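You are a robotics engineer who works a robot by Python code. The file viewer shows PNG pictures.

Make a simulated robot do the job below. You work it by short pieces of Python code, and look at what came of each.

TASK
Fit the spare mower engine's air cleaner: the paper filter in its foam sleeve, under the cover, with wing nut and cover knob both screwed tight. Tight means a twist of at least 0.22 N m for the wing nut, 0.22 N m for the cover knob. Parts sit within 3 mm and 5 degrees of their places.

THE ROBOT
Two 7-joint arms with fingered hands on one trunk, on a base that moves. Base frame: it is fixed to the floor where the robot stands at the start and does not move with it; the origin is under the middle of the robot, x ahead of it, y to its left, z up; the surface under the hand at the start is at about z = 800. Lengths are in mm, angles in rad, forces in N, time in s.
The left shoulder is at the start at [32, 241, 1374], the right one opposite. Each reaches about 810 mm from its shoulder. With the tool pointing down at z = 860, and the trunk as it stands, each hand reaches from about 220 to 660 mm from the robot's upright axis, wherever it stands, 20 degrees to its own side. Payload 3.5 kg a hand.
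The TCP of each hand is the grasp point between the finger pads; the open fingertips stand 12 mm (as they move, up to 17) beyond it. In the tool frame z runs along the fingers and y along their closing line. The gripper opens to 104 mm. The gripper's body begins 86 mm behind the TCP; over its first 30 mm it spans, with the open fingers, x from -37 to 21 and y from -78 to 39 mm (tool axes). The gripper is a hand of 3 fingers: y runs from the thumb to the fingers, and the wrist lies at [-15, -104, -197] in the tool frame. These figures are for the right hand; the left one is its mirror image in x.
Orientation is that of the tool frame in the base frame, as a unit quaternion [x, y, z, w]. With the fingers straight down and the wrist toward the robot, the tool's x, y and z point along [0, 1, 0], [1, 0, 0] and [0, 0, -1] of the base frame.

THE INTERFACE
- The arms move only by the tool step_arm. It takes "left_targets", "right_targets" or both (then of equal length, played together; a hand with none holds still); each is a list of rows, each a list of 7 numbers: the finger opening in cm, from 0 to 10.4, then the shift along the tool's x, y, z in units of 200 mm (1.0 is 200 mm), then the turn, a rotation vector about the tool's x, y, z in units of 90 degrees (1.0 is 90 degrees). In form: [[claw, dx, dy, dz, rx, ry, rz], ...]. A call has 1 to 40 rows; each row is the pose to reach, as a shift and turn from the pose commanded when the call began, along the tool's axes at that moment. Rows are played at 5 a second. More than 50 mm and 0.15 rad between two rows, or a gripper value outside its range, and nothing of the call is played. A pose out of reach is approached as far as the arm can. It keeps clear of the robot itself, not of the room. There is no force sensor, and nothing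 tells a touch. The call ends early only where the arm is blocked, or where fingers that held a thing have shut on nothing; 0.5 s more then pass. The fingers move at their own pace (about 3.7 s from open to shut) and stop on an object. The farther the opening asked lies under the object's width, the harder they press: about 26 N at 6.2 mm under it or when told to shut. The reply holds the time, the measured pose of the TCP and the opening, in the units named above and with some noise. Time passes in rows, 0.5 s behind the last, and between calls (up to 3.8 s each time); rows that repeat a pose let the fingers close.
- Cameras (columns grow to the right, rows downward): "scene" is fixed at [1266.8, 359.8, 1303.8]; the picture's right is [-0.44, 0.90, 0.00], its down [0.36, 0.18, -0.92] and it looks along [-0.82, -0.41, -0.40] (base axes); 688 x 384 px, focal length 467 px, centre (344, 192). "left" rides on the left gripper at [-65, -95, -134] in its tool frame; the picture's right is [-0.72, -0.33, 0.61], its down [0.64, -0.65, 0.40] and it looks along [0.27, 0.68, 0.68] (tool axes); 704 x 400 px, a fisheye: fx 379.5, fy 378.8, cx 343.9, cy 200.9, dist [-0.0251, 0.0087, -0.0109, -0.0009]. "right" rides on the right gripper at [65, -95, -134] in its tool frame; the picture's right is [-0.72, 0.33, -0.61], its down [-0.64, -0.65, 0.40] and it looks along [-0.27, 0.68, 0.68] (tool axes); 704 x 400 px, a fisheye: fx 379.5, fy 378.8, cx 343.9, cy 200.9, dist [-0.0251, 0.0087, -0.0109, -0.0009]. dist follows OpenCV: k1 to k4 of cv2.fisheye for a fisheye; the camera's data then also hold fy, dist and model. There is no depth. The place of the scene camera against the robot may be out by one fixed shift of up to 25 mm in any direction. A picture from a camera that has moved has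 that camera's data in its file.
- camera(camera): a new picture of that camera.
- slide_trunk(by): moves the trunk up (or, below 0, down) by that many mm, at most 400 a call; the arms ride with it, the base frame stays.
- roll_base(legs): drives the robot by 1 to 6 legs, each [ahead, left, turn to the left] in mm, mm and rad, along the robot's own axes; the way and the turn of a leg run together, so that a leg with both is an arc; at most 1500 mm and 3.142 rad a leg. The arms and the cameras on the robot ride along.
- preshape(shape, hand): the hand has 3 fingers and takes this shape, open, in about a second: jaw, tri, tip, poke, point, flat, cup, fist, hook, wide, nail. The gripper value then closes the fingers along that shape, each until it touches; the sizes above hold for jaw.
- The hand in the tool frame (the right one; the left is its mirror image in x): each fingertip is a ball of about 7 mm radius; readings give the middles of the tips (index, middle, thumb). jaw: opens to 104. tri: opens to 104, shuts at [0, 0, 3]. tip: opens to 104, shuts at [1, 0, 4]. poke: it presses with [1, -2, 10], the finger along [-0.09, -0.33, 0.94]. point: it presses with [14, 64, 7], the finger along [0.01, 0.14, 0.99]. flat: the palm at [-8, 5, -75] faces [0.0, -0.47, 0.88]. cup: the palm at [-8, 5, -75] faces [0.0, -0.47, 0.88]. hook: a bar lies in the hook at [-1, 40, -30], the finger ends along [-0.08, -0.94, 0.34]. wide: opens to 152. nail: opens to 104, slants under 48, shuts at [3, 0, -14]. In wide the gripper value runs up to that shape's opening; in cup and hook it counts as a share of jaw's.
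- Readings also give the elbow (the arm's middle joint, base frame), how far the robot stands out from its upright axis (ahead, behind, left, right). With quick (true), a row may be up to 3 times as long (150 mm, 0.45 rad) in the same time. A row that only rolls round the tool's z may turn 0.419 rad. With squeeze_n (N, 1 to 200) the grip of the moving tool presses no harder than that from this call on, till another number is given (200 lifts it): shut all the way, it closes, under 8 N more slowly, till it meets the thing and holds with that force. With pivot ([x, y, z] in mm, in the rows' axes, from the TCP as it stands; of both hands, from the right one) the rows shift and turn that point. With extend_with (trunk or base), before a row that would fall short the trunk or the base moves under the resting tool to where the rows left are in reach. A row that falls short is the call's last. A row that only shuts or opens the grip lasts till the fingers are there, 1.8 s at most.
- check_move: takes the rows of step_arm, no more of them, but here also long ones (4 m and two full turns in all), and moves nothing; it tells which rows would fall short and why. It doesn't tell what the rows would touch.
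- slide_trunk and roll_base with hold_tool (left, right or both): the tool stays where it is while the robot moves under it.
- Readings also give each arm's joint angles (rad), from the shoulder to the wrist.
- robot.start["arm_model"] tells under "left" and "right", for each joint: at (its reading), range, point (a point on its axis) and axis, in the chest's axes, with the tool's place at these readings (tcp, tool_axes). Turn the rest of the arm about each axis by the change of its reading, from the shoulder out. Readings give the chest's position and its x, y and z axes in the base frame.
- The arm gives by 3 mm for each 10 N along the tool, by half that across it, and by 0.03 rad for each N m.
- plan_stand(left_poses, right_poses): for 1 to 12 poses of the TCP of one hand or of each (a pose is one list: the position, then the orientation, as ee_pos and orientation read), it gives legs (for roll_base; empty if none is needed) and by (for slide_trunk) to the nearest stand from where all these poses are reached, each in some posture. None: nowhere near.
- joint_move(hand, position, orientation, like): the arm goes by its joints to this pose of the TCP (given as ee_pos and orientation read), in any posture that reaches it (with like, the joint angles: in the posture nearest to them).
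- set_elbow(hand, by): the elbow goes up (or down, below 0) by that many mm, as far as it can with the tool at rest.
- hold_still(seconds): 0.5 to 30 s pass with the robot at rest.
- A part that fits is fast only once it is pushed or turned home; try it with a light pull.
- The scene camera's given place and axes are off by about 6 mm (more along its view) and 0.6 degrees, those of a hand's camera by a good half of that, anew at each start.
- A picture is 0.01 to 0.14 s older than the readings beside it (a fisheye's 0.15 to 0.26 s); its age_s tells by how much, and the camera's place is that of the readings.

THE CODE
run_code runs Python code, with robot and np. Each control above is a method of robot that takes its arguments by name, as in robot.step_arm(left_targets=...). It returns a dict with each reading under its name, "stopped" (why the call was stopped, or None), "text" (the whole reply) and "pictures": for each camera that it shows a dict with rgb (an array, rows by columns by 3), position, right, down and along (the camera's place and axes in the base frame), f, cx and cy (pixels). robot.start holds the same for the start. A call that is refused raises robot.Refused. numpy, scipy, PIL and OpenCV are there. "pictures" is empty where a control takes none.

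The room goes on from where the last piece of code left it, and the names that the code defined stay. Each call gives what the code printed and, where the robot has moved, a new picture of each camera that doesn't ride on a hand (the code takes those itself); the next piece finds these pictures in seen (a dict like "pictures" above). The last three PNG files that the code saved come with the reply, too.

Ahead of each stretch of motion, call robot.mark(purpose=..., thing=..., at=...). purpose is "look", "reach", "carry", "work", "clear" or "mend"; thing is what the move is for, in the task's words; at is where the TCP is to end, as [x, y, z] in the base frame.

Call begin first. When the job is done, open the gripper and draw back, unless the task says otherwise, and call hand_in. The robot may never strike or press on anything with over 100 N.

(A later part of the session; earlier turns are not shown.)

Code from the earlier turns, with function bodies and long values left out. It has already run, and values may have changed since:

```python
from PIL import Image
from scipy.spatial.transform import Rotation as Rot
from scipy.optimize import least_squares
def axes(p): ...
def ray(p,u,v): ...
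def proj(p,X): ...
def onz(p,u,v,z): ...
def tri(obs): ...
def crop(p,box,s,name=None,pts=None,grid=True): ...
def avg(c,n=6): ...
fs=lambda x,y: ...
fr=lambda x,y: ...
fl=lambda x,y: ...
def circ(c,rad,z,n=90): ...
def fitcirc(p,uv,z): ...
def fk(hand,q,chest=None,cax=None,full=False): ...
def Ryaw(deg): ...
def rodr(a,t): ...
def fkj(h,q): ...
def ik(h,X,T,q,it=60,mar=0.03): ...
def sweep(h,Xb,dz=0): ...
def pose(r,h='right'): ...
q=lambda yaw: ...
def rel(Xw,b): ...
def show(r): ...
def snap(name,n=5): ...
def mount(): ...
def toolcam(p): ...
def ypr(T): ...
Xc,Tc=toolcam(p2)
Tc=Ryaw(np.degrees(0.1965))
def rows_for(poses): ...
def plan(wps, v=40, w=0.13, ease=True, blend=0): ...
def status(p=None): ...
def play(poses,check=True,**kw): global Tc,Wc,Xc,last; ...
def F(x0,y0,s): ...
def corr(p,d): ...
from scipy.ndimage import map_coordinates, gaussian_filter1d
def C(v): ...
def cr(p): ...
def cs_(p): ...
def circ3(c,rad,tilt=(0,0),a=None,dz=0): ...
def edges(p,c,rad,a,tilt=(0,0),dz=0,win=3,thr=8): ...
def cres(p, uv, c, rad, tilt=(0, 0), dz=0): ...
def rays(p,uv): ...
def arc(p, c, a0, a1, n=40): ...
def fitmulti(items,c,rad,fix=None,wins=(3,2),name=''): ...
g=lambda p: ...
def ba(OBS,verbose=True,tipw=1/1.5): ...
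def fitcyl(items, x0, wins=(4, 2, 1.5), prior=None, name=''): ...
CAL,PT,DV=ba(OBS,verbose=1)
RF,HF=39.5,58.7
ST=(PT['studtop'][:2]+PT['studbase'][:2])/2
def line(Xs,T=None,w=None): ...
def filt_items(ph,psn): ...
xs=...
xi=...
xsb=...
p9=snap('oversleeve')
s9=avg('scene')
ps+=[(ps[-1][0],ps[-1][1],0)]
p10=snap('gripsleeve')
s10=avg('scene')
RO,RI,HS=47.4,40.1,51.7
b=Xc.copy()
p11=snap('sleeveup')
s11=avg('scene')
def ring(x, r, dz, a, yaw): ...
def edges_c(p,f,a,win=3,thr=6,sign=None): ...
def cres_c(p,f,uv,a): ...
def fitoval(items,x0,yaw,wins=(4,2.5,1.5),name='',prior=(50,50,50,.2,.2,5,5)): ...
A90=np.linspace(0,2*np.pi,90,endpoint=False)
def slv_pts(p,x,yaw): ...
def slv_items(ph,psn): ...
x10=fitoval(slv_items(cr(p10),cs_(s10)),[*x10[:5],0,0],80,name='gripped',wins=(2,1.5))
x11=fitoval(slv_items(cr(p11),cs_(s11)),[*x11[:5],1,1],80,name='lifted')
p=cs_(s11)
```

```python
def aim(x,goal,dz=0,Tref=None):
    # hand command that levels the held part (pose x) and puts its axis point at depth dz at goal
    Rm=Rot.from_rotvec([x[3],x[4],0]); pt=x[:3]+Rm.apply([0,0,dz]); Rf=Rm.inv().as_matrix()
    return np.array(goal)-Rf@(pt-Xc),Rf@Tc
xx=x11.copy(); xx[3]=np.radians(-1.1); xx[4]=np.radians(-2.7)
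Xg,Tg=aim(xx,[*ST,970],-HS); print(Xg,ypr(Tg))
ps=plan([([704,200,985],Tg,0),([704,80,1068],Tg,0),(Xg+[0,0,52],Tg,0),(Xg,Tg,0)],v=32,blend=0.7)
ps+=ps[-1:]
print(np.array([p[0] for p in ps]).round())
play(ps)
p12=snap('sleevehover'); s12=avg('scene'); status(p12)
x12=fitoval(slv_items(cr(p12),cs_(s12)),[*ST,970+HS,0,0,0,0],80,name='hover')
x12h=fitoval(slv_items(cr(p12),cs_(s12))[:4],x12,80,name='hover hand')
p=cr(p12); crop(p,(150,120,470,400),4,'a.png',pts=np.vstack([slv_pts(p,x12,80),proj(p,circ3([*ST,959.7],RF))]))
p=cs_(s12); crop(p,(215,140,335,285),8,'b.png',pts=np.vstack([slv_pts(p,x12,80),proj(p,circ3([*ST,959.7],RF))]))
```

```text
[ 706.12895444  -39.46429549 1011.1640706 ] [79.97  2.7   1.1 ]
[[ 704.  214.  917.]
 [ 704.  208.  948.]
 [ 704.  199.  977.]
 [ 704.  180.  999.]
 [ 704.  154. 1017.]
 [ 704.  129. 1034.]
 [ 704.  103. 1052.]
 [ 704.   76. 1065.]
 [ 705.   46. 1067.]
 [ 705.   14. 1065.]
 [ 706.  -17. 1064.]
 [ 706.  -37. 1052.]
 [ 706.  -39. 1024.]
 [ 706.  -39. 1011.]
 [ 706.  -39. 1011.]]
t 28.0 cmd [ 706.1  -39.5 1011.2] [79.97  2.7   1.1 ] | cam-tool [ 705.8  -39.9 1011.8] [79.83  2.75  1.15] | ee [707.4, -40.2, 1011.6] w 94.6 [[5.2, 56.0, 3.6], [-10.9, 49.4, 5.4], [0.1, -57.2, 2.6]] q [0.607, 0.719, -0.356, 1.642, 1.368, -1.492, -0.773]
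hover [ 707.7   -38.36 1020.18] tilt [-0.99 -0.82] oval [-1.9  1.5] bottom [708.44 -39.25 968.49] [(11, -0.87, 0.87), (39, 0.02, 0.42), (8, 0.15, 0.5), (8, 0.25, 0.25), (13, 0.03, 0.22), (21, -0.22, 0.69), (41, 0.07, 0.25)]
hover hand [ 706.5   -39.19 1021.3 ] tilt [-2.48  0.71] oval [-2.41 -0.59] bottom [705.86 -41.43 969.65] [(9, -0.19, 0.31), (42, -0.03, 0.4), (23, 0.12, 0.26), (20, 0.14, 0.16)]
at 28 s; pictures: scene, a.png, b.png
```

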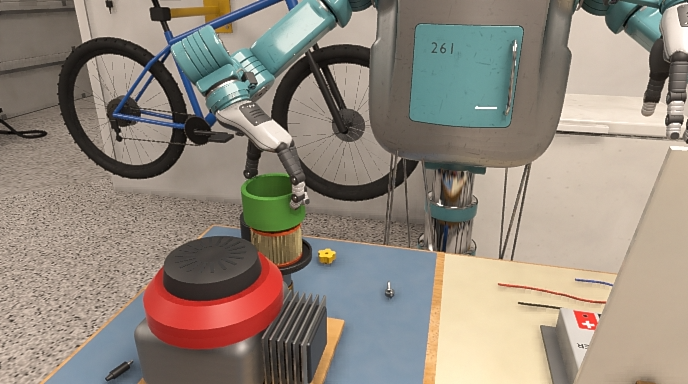

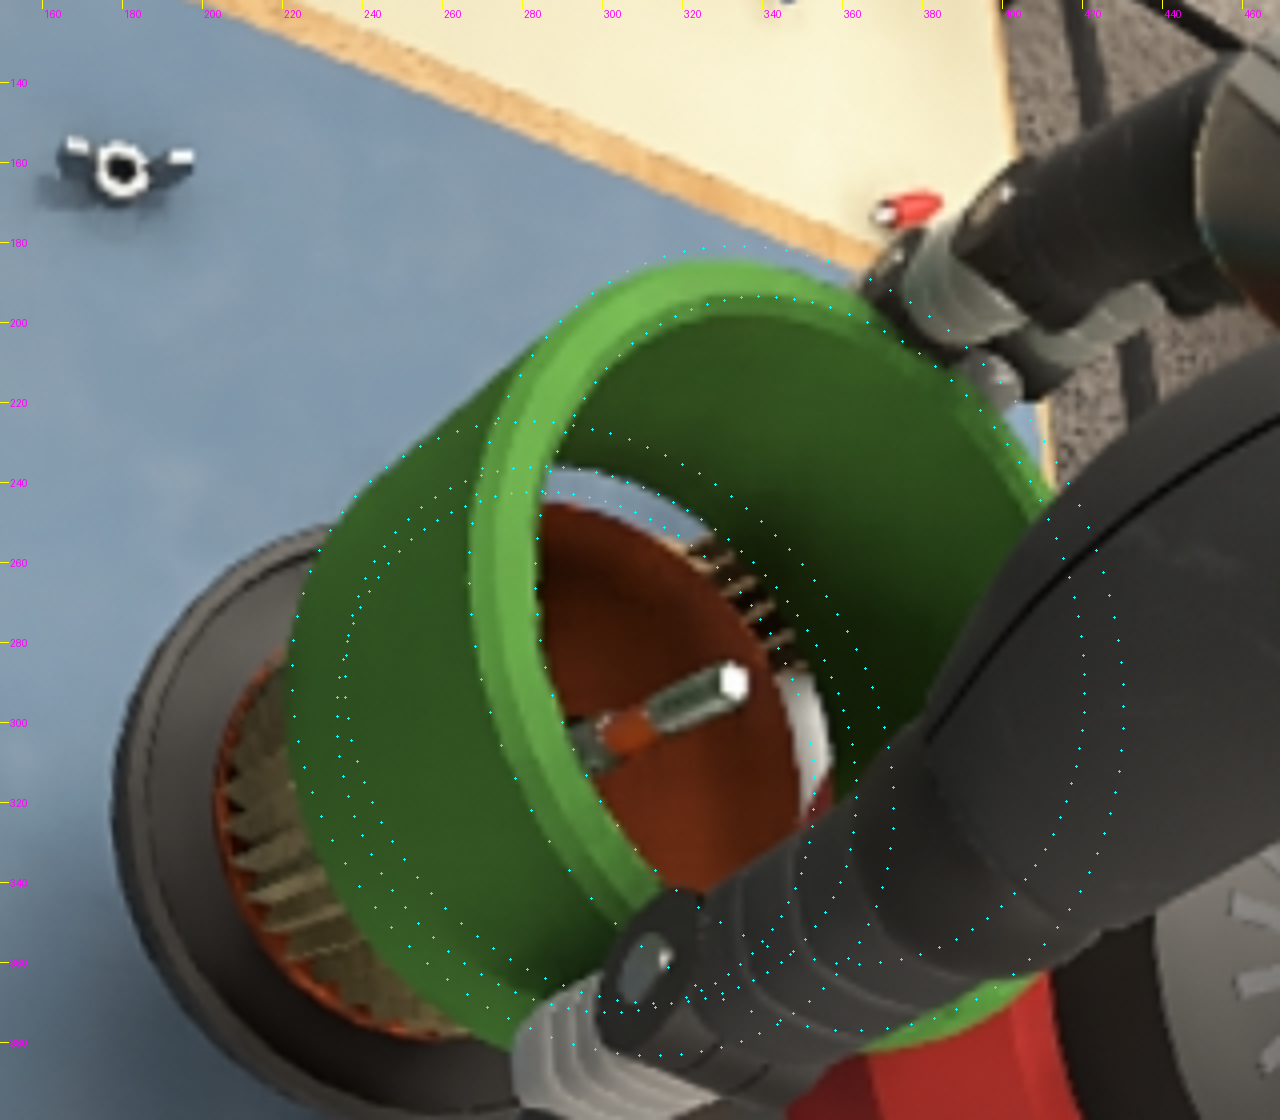

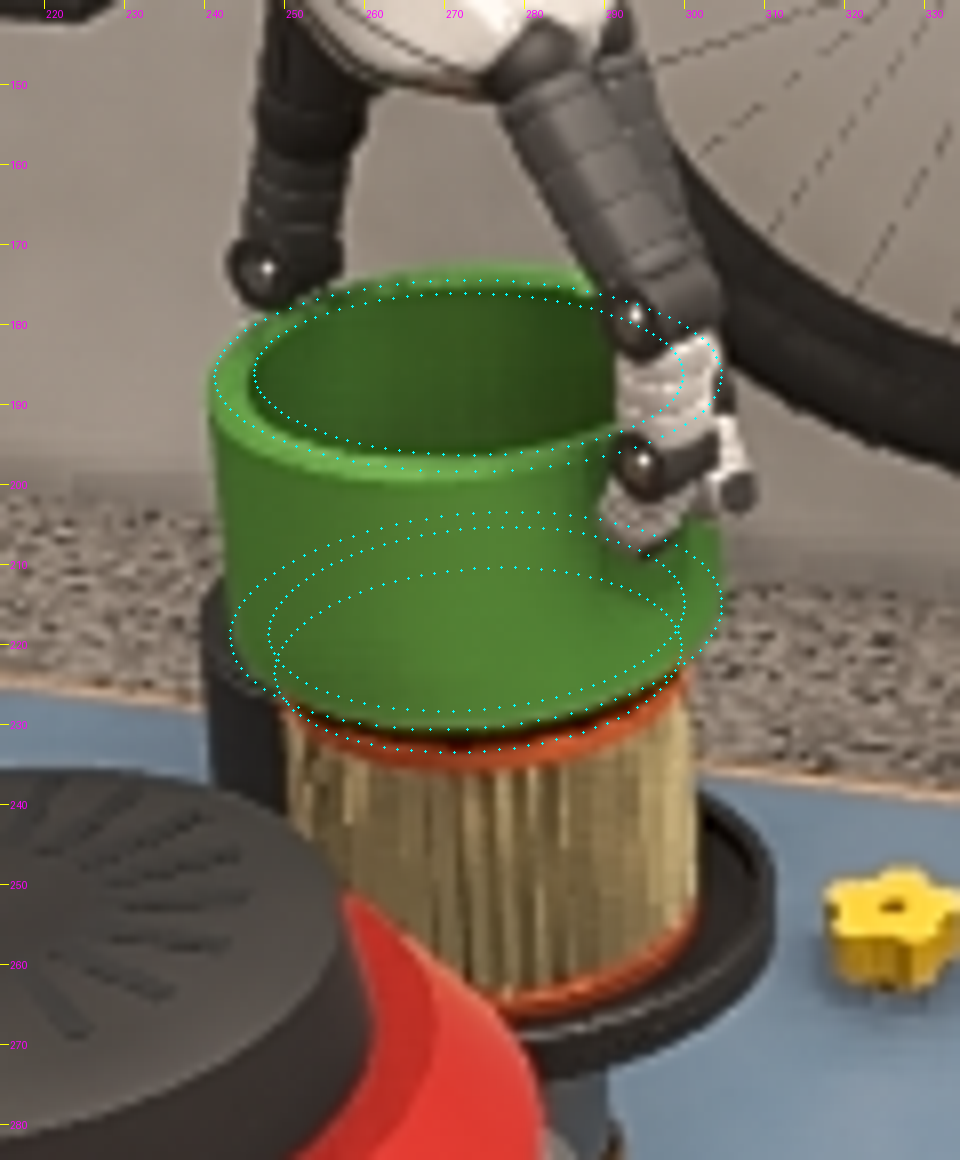

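```python
def pnp(p,pts,circs=(),wins=(2,1.5),pv=(0.7,0.002)):
    # refine a hand picture's pose on known points [(X,uv,sd)] and circles [(centre,r,a0,a1)]
    d=np.zeros(6); base=cr(p)
    for win in (None,)+tuple(wins if circs else ()):
        q=corr(base,d)
        E=[] if win is None else [(c,r,edges(q,c,r,arc(q,c,a0,a1,15),win=win)) for c,r,a0,a1 in circs]
        def res(y):
            q=corr(base,y); return np.concatenate([(proj(q,X)[0]-uv)/sd for X,uv,sd in pts]+[cres(q,e,c,r)/.8 for c,r,e in E if len(e)]+[y/np.repeat(pv,3)])
        s=least_squares(res,d,loss='soft_l1',x_scale=[1,1,1,.003,.003,.003]); d=s.x
    q=corr(base,d); print('pnp',(q['position']-base['position']).round(2),np.degrees(d[3:]).round(2),[(proj(q,X)[0]-uv).round(1).tolist() for X,uv,sd in pts],[round(float(np.median(cres(q,e,c,r))),2) for c,r,e in E if len(e)]); return q
def blob(p,uv,r=4,dark=True):
    g_=p['rgb'].astype(float).mean(2); u,v=uv
    for _ in range(4):
        yy,xx=np.mgrid[0:g_.shape[0],0:g_.shape[1]]; m=np.hypot(xx-u,yy-v)<=r; vals=g_[m]; mid=(vals.min()+vals.max())/2
        w=np.clip((mid-vals) if dark else (vals-mid),0,(vals.max()-vals.min())/4); u,v=(w*xx[m]).sum()/w.sum(),(w*yy[m]).sum()/w.sum()
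    return np.array([u,v])
fc=F(150,120,4); STOP=np.array([*ST,998.1])
pts=[(STOP,np.array(fc(733,681)),.3)]+[(PT[k],blob(p12,proj(cr(p12),PT[k])[0],4.5),.4) for k in('nut','knob')]
q12=pnp(p12,pts,[([*ST,906.3],56.3,-110,-80)])
man=[(RO,0,[(720,259),(620,281),(830,275),(1045,478),(1000,1021),(900,1050)]),(RI,0,[(740,315),(620,355),(537,600),(580,775),(650,880),(900,375),(1020,505)]),(RO,-HS,[(286,690),(320,550),(320,860),(420,1000),(500,1047)]),(RI,-HS,[(560,466),(680,512),(812,680),(832,780)])]
def manfit(q,man,x0):
    s=least_squares(lambda y:np.concatenate([cres(q,np.array([fc(*k) for k in uv]),y[:3],r,y[3:5],dz) for r,dz,uv in man]),x0[:5],x_scale=[1,1,1,.02,.02]); print(s.x[:3].round(2),np.degrees(s.x[3:]).round(2),s.fun.round(1)); return s.x
xm=manfit(q12,man,x12)
rigid=(50,50,50,.2,.2,.01,.01)
x12h=fitoval(slv_items(q12,cs_(s12))[:4]+[(q12,RO,0,72,95)],[*xm,0,0],80,name='hand',wins=(1.5,1.5),prior=rigid)
it=slv_items(q12,cs_(s12))[:4]+[(q12,RO,0,72,95),(cs_(s12),RO,0,150,270),(cs_(s12),RI,0,-90,30),(cs_(s12),RO,-HS,-85,85)]
x12=fitoval(it,x12h,80,name='both',wins=(1.5,1.5),prior=rigid)
_=fitoval(it,x12h,80,name='both oval',wins=(1.5,1.5))
xft=fitmulti([(q12,140,240),(cs_(s9),90,270)],[*ST,959.7],RF,fix={3:RF},wins=(2,1.5),name='filter top')
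p=q12; crop(p,(150,120,470,400),4,'a.png',pts=np.vstack([slv_pts(p,x12,80),proj(p,circ3([*ST,959.7],RF))]))
p=cs_(s12); crop(p,(215,140,335,285),8,'b.png',pts=np.vstack([slv_pts(p,x12,80),proj(p,circ3([*ST,959.7],RF))]))
```

```text
pnp [0.62 0.59 1.25] [0.1  0.02 0.11] [[0.0, -0.1], [0.0, -0.3], [-0.2, -0.3]] [-0.19]
[ 708.88  -41.16 1022.05] [0.21 2.33] [-0.2 -0.3 -1.6  0.2 -1.6  0.4  0.1 -1.   0.7 -0.3 -0.6  1.6  0.8  0.8
 -0.1  0.8 -0.2  0.6 -0.5  0.7  0.2 -0.2]
hand [ 709.11  -40.5  1021.44] tilt [-0.04  2.35] oval [ 0.01 -0.  ] bottom [706.99 -40.54 969.78] [(21, 0.05, 0.22), (44, 0.08, 0.27), (22, -0.04, 0.12), (23, -0.15, 0.24), (8, -0.18, 0.23)]
both [ 709.16  -40.23 1021.13] tilt [-0.07  2.33] oval [ 0.01 -0.  ] bottom [707.06 -40.29 969.47] [(21, -0.08, 0.18), (44, 0.15, 0.21), (22, -0.18, 0.18), (23, -0.18, 0.28), (8, -0.73, 0.73), (25, 0.21, 0.51), (33, 0.3, 0.3), (42, -0.26, 0.31)]
both oval [ 709.12  -40.19 1021.12] tilt [-0.14  2.29] oval [-0.05 -0.1 ] bottom [707.06 -40.32 969.46] [(21, 0.01, 0.19), (44, 0.11, 0.21), (23, -0.2, 0.2), (24, -0.15, 0.3), (8, -0.79, 0.79), (25, 0.22, 0.52), (33, 0.28, 0.28), (41, -0.22, 0.31)]
filter top [708.12 -39.75 959.31  39.5 ] [(40, 0.34), (38, 0.13)]
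at 28 s; pictures: a.png, b.png
```

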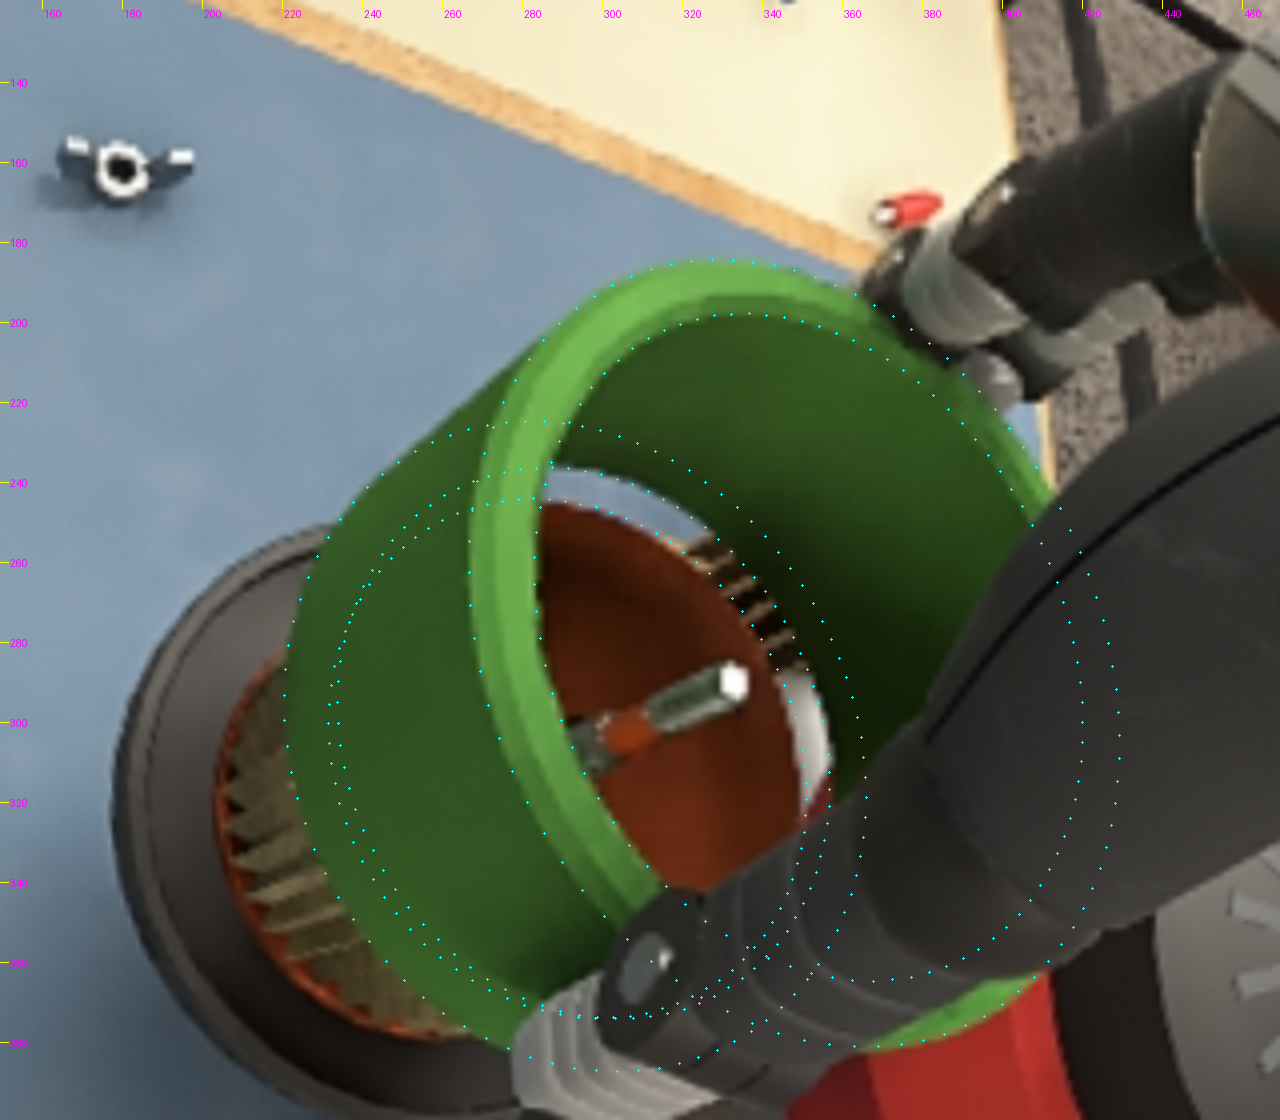

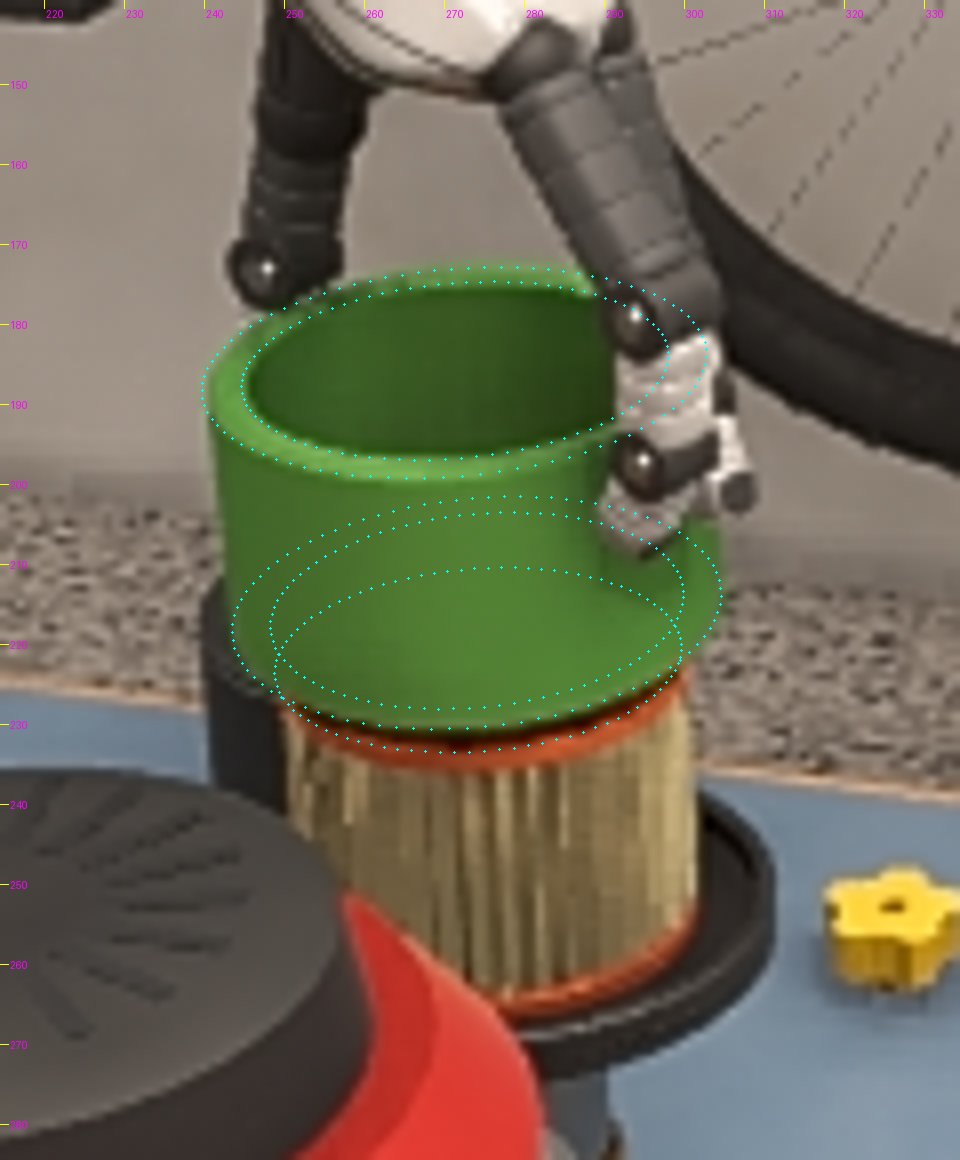

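```python
Xg,Tg=aim(x12,[708.5,-39.5,965],-HS); print(Xg,ypr(Tg))
play(line([Xg+[0,0,-d] for d in (-1.5,1,3.5,6,8.5,11,14,17,17)],Tg))
p13=snap('sleevestart'); s13=avg('scene'); status(p13)
def lm(p,keys): return [(PT[k],blob(p,proj(cr(p),PT[k])[0],5),.4) for k in keys]
q13=pnp(p13,lm(p13,('nut','knob'))+[(STOP,blob(p13,proj(cr(p13),STOP)[0],6,False),.3)],[([*ST,906.3],56.3,-110,-80)])
def it2(q,s): return [(q,RO,0,165,270),(q,RI,0,165,370),(q,RO,-HS,-65,15),(s,RO,0,150,270),(s,RI,0,-90,30),(s,RO,-HS,-85,85)]
x13=fitoval(it2(q13,cs_(s13)),[708.5,-39.5,948+HS,0,0,0,0],80,name='both',wins=(2.5,1.5),prior=rigid)
p=q13; crop(p,(150,120,470,400),4,'a.png',pts=np.vstack([slv_pts(p,x13,80),proj(p,circ3([*ST,959.7],RF))]))
p=cs_(s13); crop(p,(215,140,335,285),8,'b.png',pts=np.vstack([slv_pts(p,x13,80)]))
```

```text
[ 705.87438574  -38.72115171 1006.61842926] [80.02  0.38  1.17]
t 29.9 cmd [705.9 -38.7 989.6] [80.02  0.38  1.17] | cam-tool [704.9 -38.3 990.7] [79.77  0.37  1.08] | ee [706.5, -38.4, 989.9] w 94.8 [[5.2, 56.0, 3.6], [-10.9, 49.4, 5.4], [0.1, -57.2, 2.6]] q [0.552, 0.716, -0.36, 1.653, 1.332, -1.424, -0.815]
pnp [0.32 0.53 0.83] [0.04 0.   0.06] [[-0.1, -0.3], [-0.1, -0.5], [0.0, -0.2]] [-0.45]
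both [707.69 -38.64 999.54] tilt [-0.54 -1.01] oval [-0. -0.] bottom [708.6  -39.12 947.85] [(21, -0.11, 0.28), (49, 0.12, 0.19), (21, -0.05, 0.19), (22, 0.29, 0.39), (33, 0.26, 0.26), (45, -0.08, 0.17)]
at 30 s; pictures: scene, a.png, b.png
```

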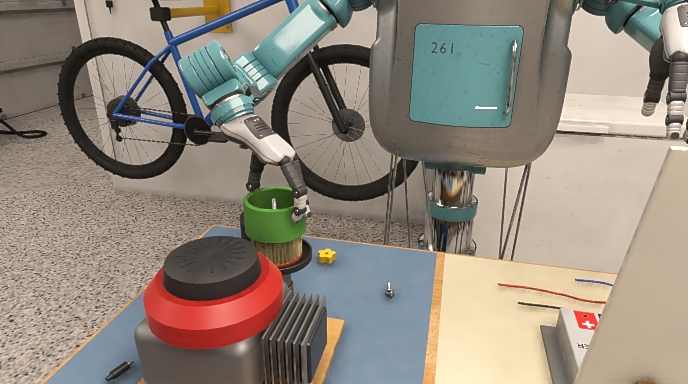

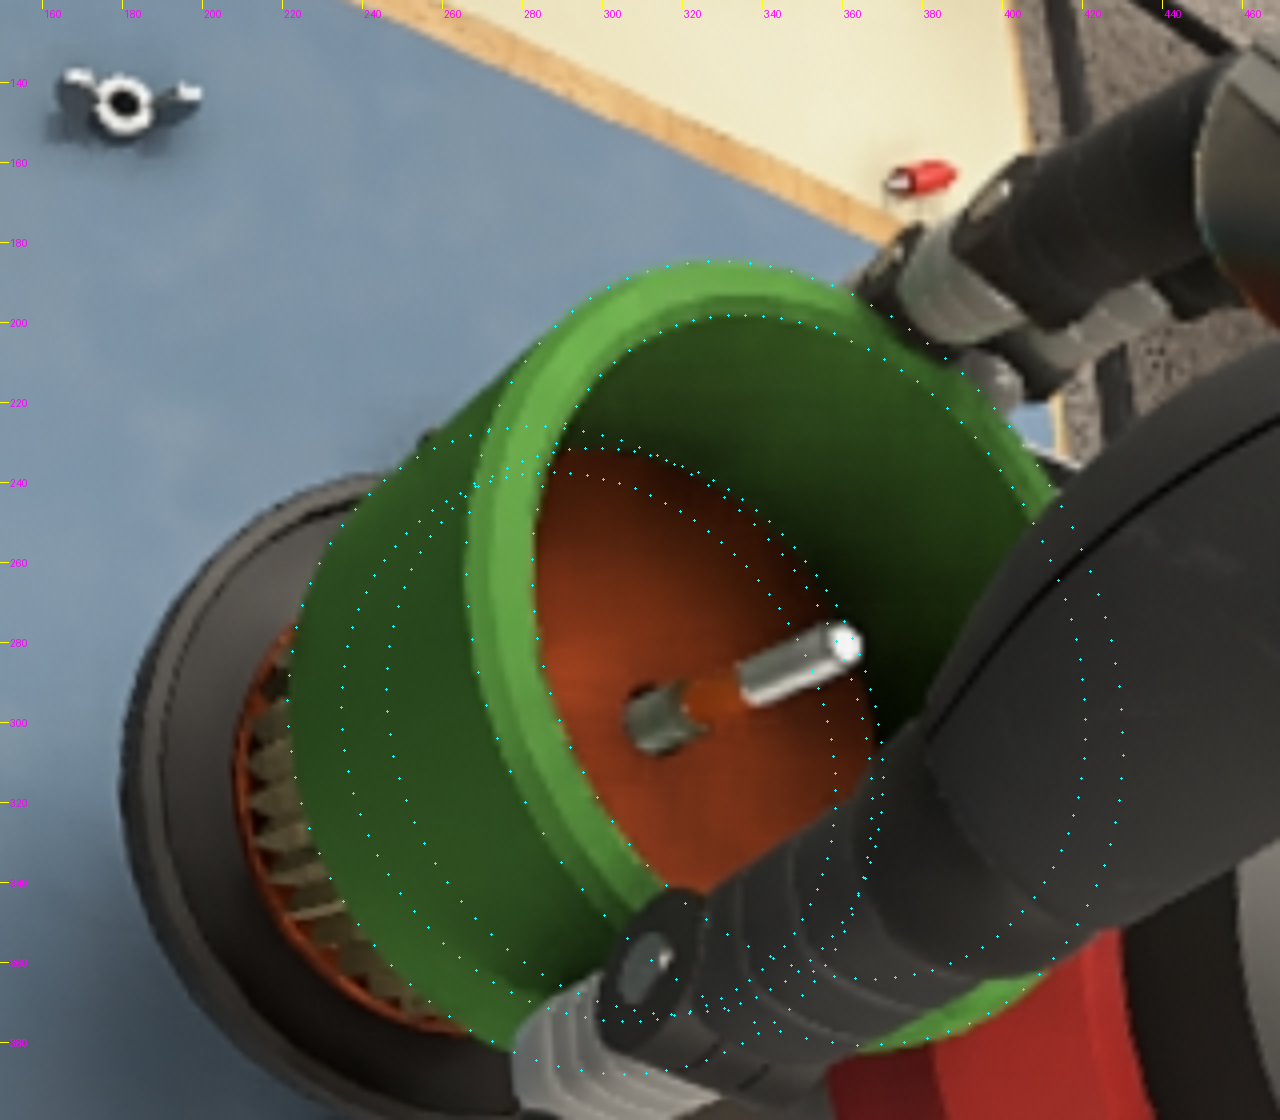

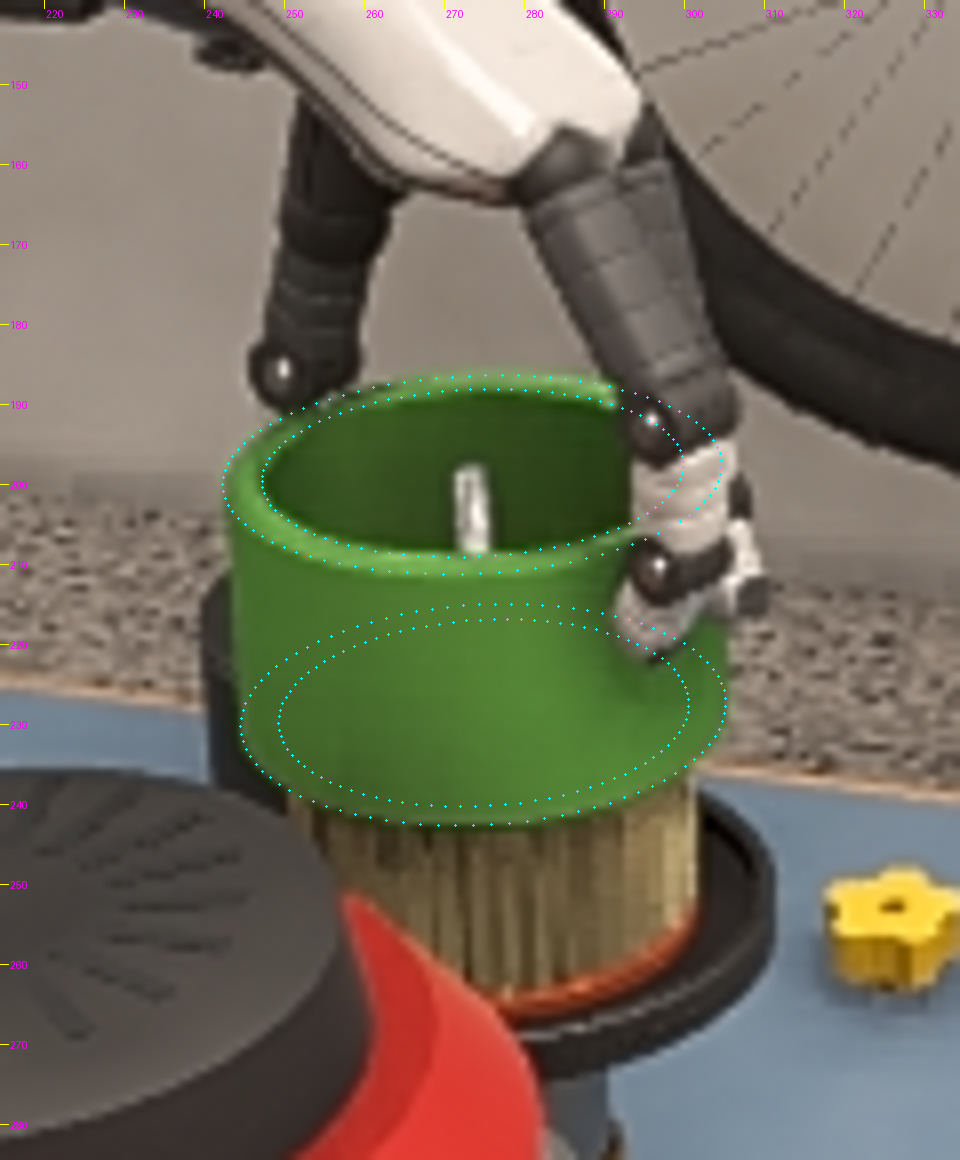

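```python
xx=x13.copy(); xx[3:5]*=0.7
Xg,Tg=aim(xx,[708.5,-39.3,x13[2]],0); print(Xg,ypr(Tg))
robot.mark(purpose='work',thing='foam sleeve',at=(Xg+[0,0,-46]).tolist())
play(line([Xg+[0,0,-d] for d in (3,8,14,20,26,32,37,41,44,46,46)],Tg))
p14=snap('sleevedown'); s14=avg('scene'); status(p14)
q14=pnp(p14,lm(p14,('nut','knob')),[([*ST,906.3],56.3,-110,-80)])
def it3(q,s): return [(q,RO,0,230,270),(q,RO,-HS,-65,15),(s,RO,0,240,280),(s,RO,-HS,20,85)]
x14=fitoval(it3(q14,cs_(s14)),[708.5,-39.5,902+HS,0,0,0,0],80,name='both',wins=(2.5,1.5),prior=rigid)
xn=np.array([708.7,-39.4,901.8+HS,0,0,0,0])
p=q14; crop(p,(150,120,470,400),4,'a.png',pts=np.vstack([slv_pts(p,xn,80),proj(p,circ3([*ST,959.7],RF))]))
p=cs_(s14); crop(p,(215,140,335,285),8,'b.png',pts=np.vstack([slv_pts(p,xn,80)]))
```

```text
[706.56124925 -39.31595404 989.64119077] [80.    1.08  1.54]
t 32.2 cmd [706.6 -39.3 943.6] [80.    1.08  1.54] | cam-tool [706.7 -38.1 944.4] [79.84  1.02  1.41] | ee [708.0, -39.4, 945.0] w 94.8 [[5.2, 56.0, 3.6], [-10.9, 49.4, 5.4], [0.1, -57.2, 2.6]] q [0.508, 0.679, -0.38, 1.552, 1.311, -1.353, -0.915]
pnp [-0.09 -0.36  0.32] [ 0.02 -0.06  0.17] [[-0.1, -0.1], [-0.1, -0.5]] [-0.19]
both [709.8  -38.58 952.66] tilt [-2.23  1.13] oval [-0. -0.] bottom [708.78 -40.59 901.01] [(12, -0.13, 0.2), (22, -0.02, 0.21), (12, -0.05, 0.13), (18, -0.32, 0.5)]
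at 32 s; pictures: scene, a.png, b.png
```

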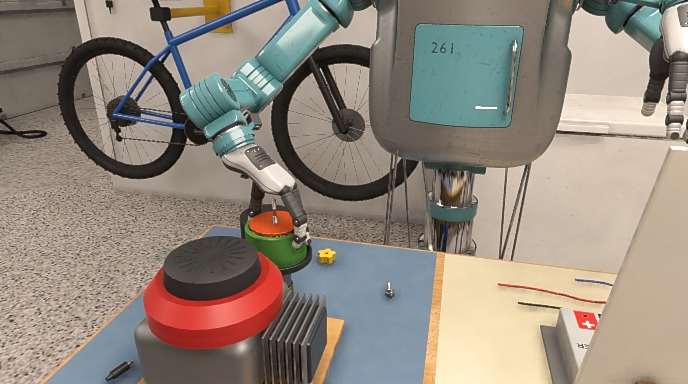

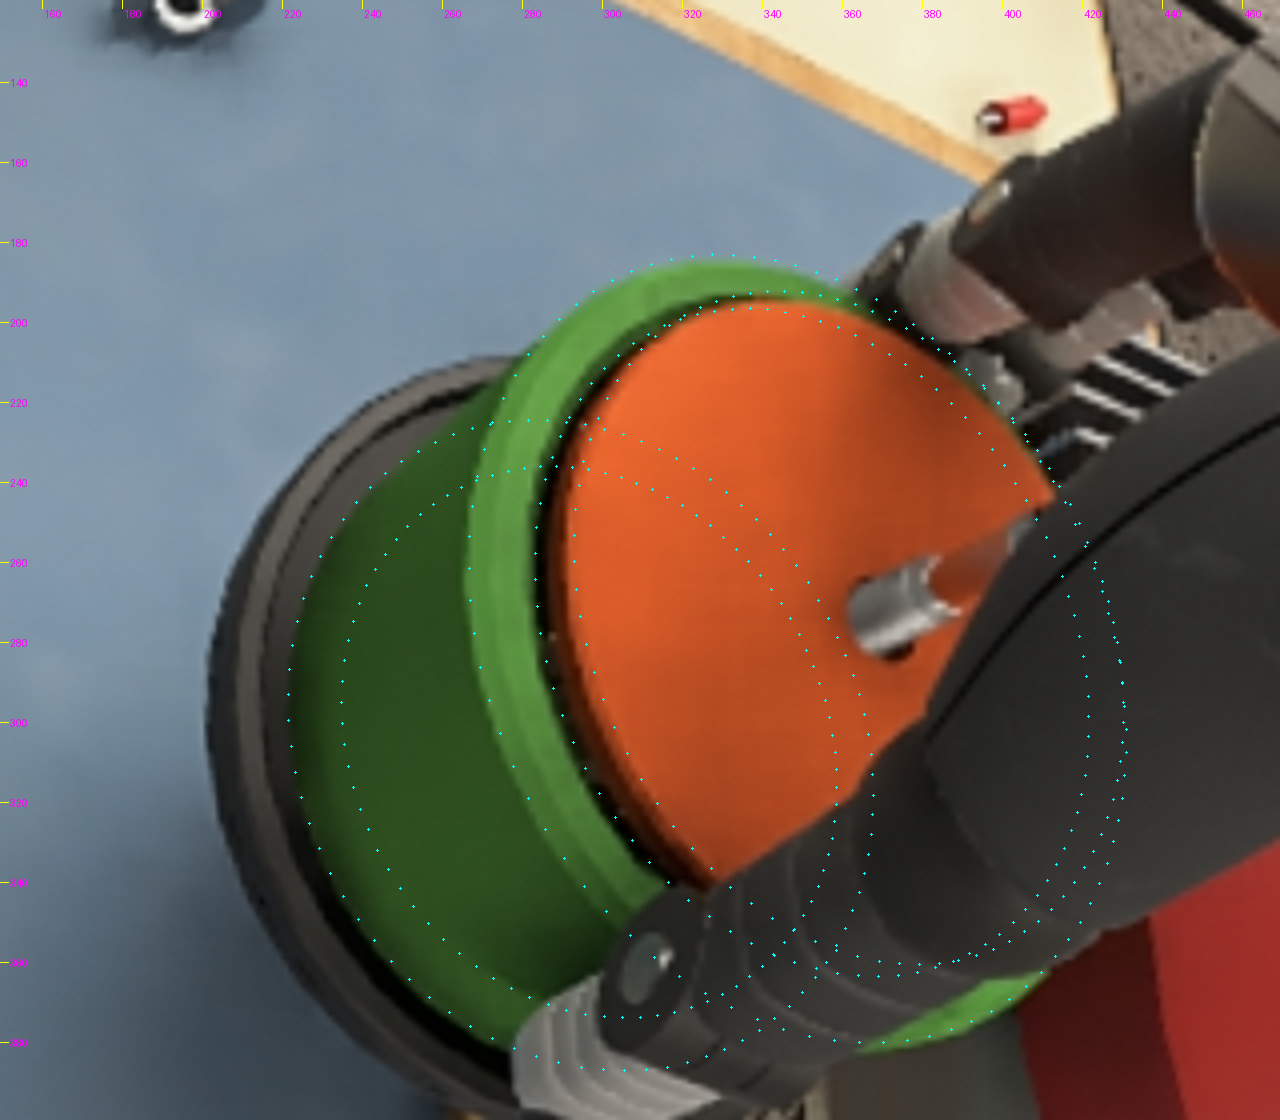

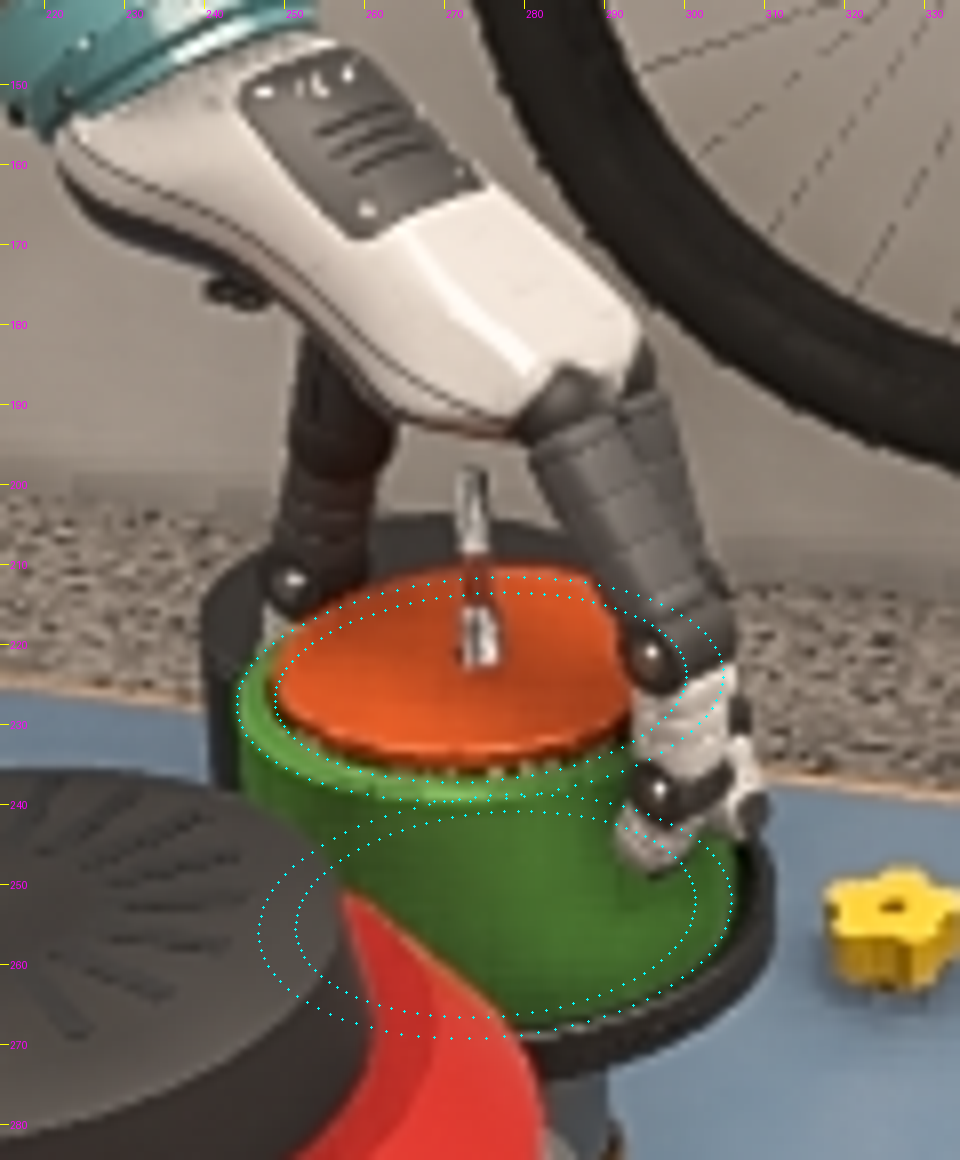

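```python
def tile(views,X,half,s,name,ptsf=None,cols=3):
    ims=[]
    for p in views:
        u,v=proj(p,X)[0]; dist=np.linalg.norm(p['position']-X); h=int(np.ceil(half*p['f']/dist)); sc=max(1,int(s/(2*h)))
        im=crop(p,(int(u)-h,int(v)-h,int(u)+h,int(v)+h),sc,pts=None if ptsf is None else proj(p,ptsf),grid=False); ims.append((im,(int(u)-h,int(v)-h,sc)))
    W=Image.new('RGB',(cols*s,s*((len(ims)+cols-1)//cols)))
    fs_=[]
    for i,(im,m) in enumerate(ims):
        ox,oy=(i%cols)*s,(i//cols)*s; W.paste(im,(ox,oy)); fs_.append((lambda m,ox,oy:(lambda x,y:(m[0]+(x-ox)/m[2]-.5,m[1]+(y-oy)/m[2]-.5)))(m,ox,oy))
    W.save(name); return fs_
vs=[C('R2'),C('R6'),q13,q14,C('R3'),C('S')]
ft=tile(vs,PT['nut'],28,500,'a.png')
vk=[C('R0'),C('R6'),q13,q14,C('L0'),C('S')]
fk_=tile(vk,PT['knob'],32,500,'b.png')
```

```text
at 32 s; pictures: a.png, b.png
```

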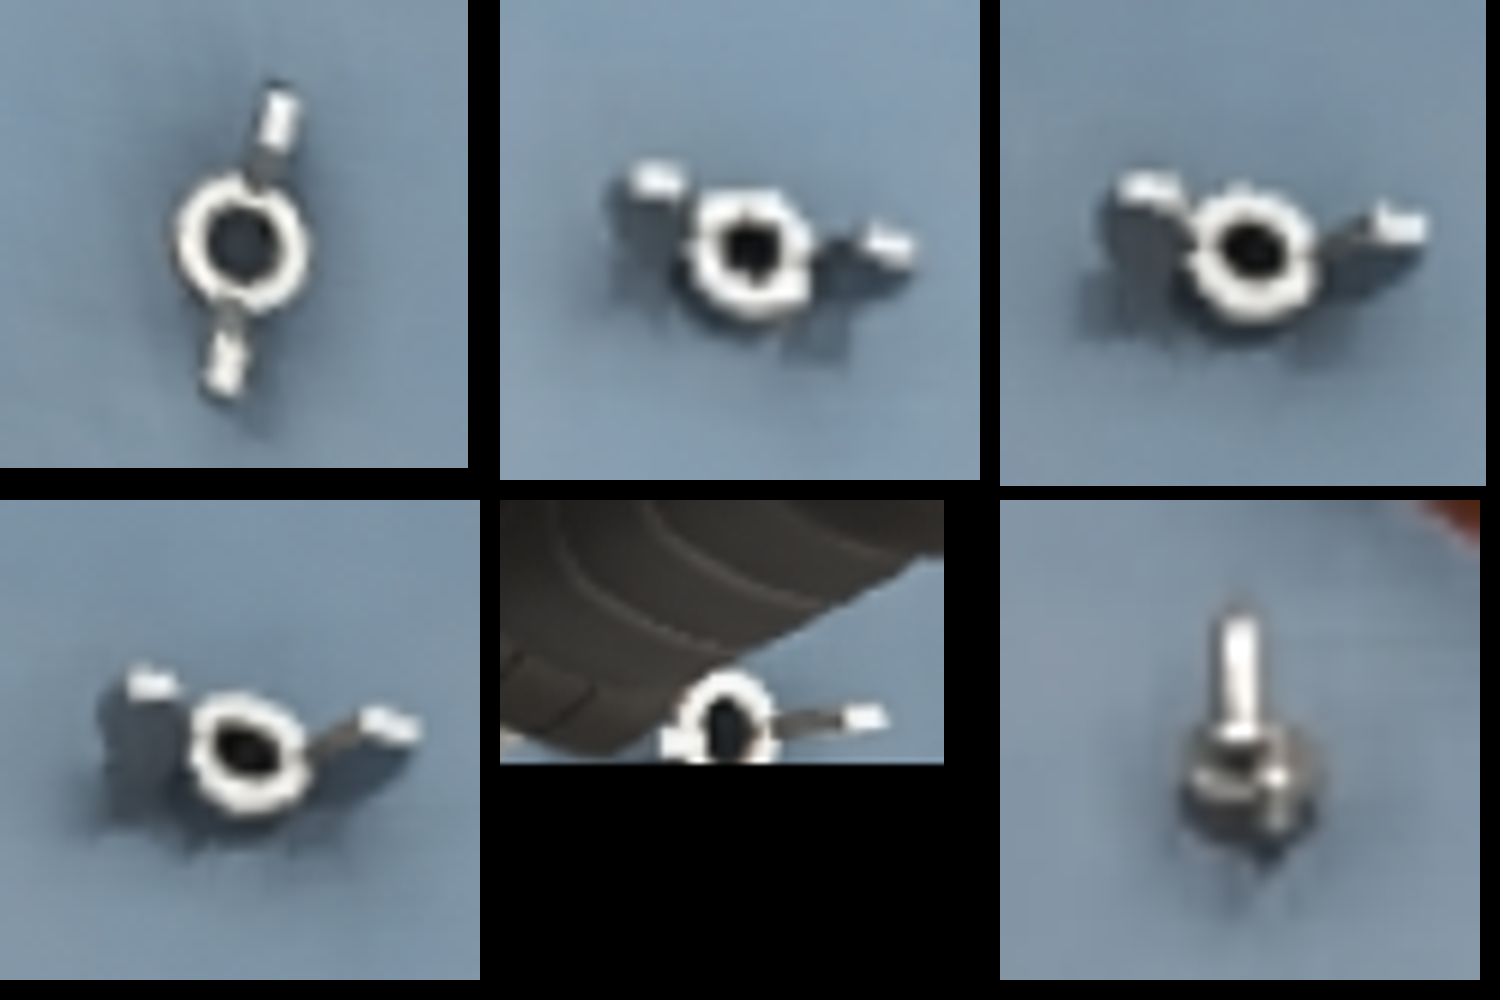

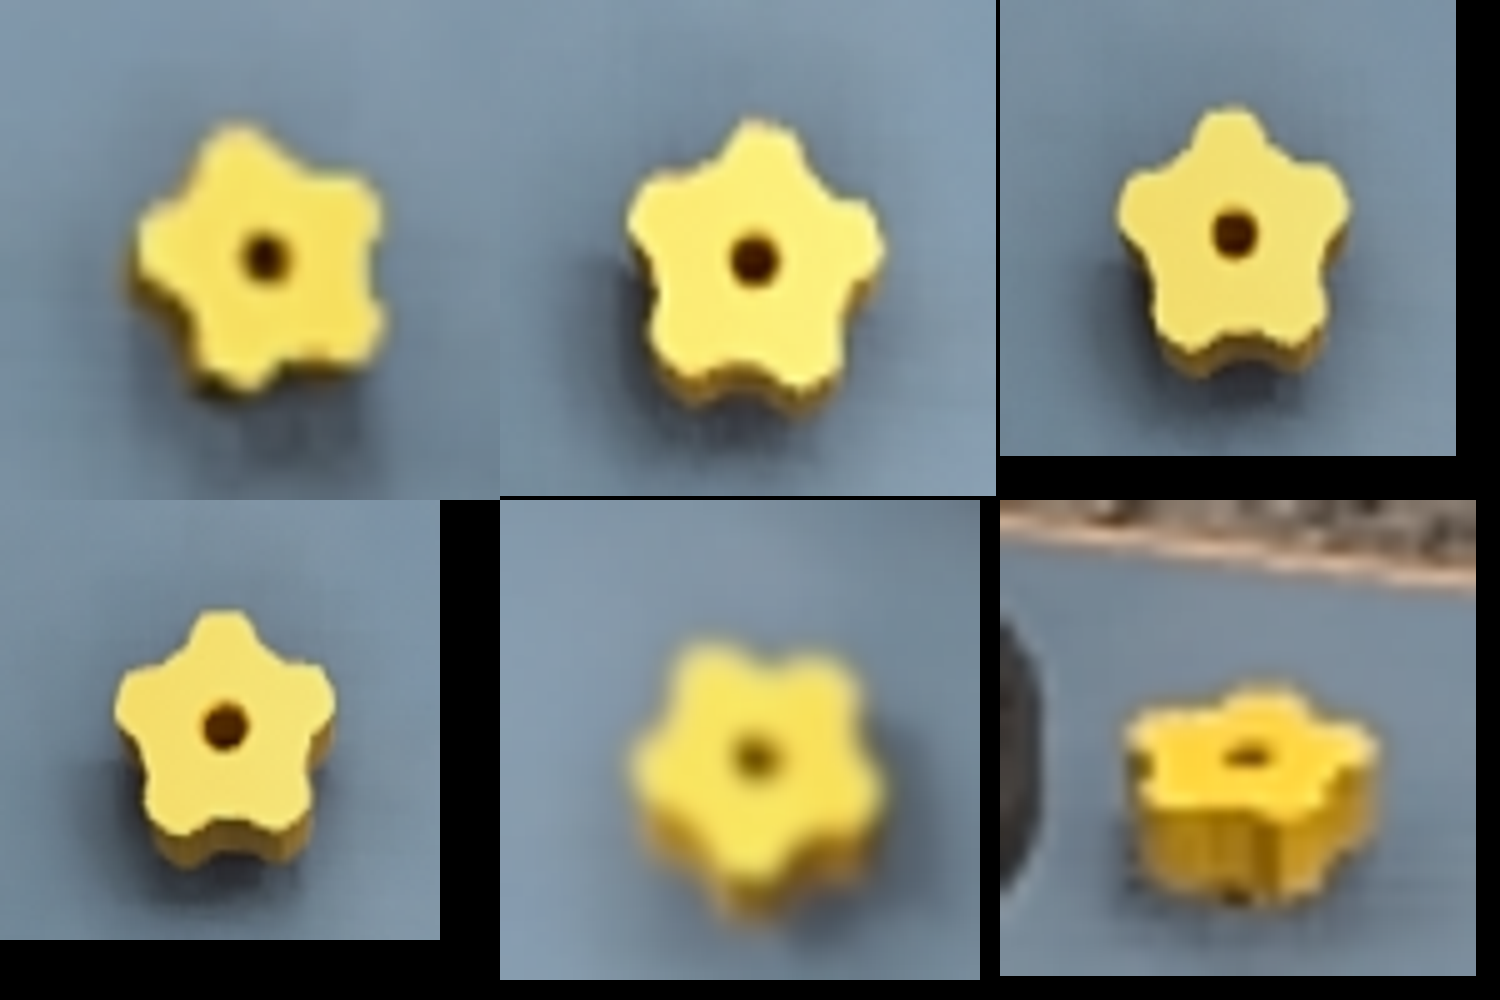

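```python
w1=tri([(vs[i],*ft[i](*k)) for i,k in [(0,(278,121)),(1,(888,243)),(2,(1400,226)),(3,(390,724)),(4,(864,717))]])
w2=tri([(vs[i],*ft[i](*k)) for i,k in [(0,(226,364)),(1,(657,180)),(2,(1148,189)),(3,(152,684))]])
hc=tri([(vs[i],*ft[i](*k)) for i,k in [(0,(241,243)),(1,(752,251)),(2,(1252,254)),(3,(250,752)),(4,(725,728))]])
print(w1,w2,hc); d=w1[0]-w2[0]; WA=np.degrees(np.arctan2(d[1],d[0])); print(WA,np.linalg.norm(d))
NC=np.array([*hc[0][:2],801.]); e1=d/np.linalg.norm(d); e2=np.cross([0,0,1],e1)
def onplane(p,uv,P_,n): o,dd=ray(p,*uv); return o+dd*((P_-o)@n)/(dd@n)
for k in [(128,682),(100,700),(98,730),(110,760),(150,785),(185,795),(420,742),(412,768),(370,790),(320,800)]:
    X=onplane(q14,ft[3](*k),NC-1.7*e2,e2)-NC; print(k,round(X@e1,1),round(X[2],1))
for k,z in [((175,240),808),((308,248),808),((205,242),808),((278,245),808),((284,80),815),((222,403),815),((260,120),818),((297,124),818)]: X=onz(vs[0],*ft[0](*k),z)-NC; print(round(X@e1,1),round(X@e2,1))
KC=PT['knob']
for k in [(222,610),(333,690),(297,828),(160,830),(118,695),(272,662),(308,765),(228,818),(143,765),(178,662)]:
    X=onz(q14,*fk_[3](*k),KC[2])-KC; print(np.hypot(*X[:2]).round(1),np.degrees(np.arctan2(X[1],X[0])).round())
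for v in (215.4,208.5,198.3,224.6): 
    o,dd=ray(C('S'),274,v); t=((ST-o[:2])@dd[:2])/(dd[:2]@dd[:2]); print(v,(o+t*dd).round(1))
```

```text
(array([609.60249293, 123.39888116, 817.48217338]), [0.2, 0.4, 0.5, 0.1, 0.2]) (array([583.84506613, 108.73364963, 817.01152611]), [0.2, 0.3, 0.4, 0.2]) (array([596.95531579, 116.25170231, 807.81062689]), [0.3, 0.2, 0.5, 0.4, 0.1])
29.655426966216062 29.643474154994752
(128, 682) -18.0 17.5
(100, 700) -20.2 13.7
(98, 730) -19.0 8.4
(110, 760) -16.0 3.4
(150, 785) -10.0 0.0
(185, 795) -5.3 -0.8
(420, 742) 18.7 16.2
(412, 768) 19.6 11.3
(370, 790) 16.2 5.9
(320, 800) 10.9 2.4
-2.5 7.8
1.9 -7.7
-1.5 4.3
1.0 -4.2
19.7 0.3
-19.3 -0.8
14.0 2.3
15.0 -2.0
17.9 127.0
17.8 52.0
18.5 -20.0
18.2 -89.0
17.5 -161.0
12.3 87.0
14.1 10.0
13.5 -54.0
13.9 -122.0
12.3 162.0
215.4 [709.1 -39.4 970.3]
208.5 [708.7 -38.9 982.2]
198.3 [708.1 -38.1 999.5]
224.6 [709.6 -40.2 954.2]
at 32 s; pictures: none, as the robot has not moved
```

```python
robot.mark(purpose='clear',thing='foam sleeve',at=[706.6,-39.3,1025])
ps=[(Xc,Tc,122)]+plan([([706.6,-39.3,1025],Ryaw(80),122)],v=35,ease=False)
play(ps)
robot.mark(purpose='reach',thing='wing nut',at=[596.9,116.1,816])
ps=plan([([650,50,1020],Ryaw(55),104),([597,116,930],Ryaw(WA),104),([597,116,870],Ryaw(WA),104)],v=38,blend=0.7)
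print(np.array([p[0] for p in ps]).round())
play(ps)
last=robot.preshape(shape='tip',hand='right'); Wc=104
p15=snap('overnut'); s15=avg('scene'); status(p15)
def nutpts(c,ang,tilt=(0,0)):
    Rm=Rot.from_rotvec([*tilt,0]).as_matrix()@Rot.from_euler('z',ang,degrees=True).as_matrix()
    prof=[(8,7),(12,15.5),(15,16.6),(18,16),(19.7,12),(19,8),(16,4.5),(11,2)]
    P_=[(s*a,y,z) for s in(1,-1) for a,z in prof for y in(-2,2)]+[(r*np.cos(a),r*np.sin(a),z) for r,z in((8,7),(4.4,7),(8,0)) for a in np.linspace(0,6.28,20)]
    return np.array(c)+np.array(P_)@Rm.T
p=cr(p15); crop(p,(150,150,470,400),5,'a.png',pts=proj(p,nutpts(NC,WA)))
p=cs_(s15); crop(p,(215,160,435,320),6,'b.png',pts=np.vstack([slv_pts(p,xn,80)]))
```

```text
[[ 699.  -27. 1024.]
 [ 683.   -2. 1023.]
 [ 667.   23. 1022.]
 [ 652.   47. 1016.]
 [ 637.   67.  997.]
 [ 622.   85.  972.]
 [ 607.  103.  948.]
 [ 598.  114.  919.]
 [ 597.  116.  884.]
 [ 597.  116.  870.]]
t 37.6 cmd [597. 116. 870.] [29.66  0.   -0.  ] | cam-tool [596.8 117.5 869.1] [29.7   0.07 -0.22] | ee [595.1, 117.2, 868.9] w 96.2 [[1.6, 56.7, 3.1], [-8.7, -3.9, -44.7], [1.3, -59.6, 2.3]] q [0.164, 0.332, -0.723, 1.967, 0.026, -1.243, 0.499]
at 45 s; pictures: scene, a.png, b.png
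```

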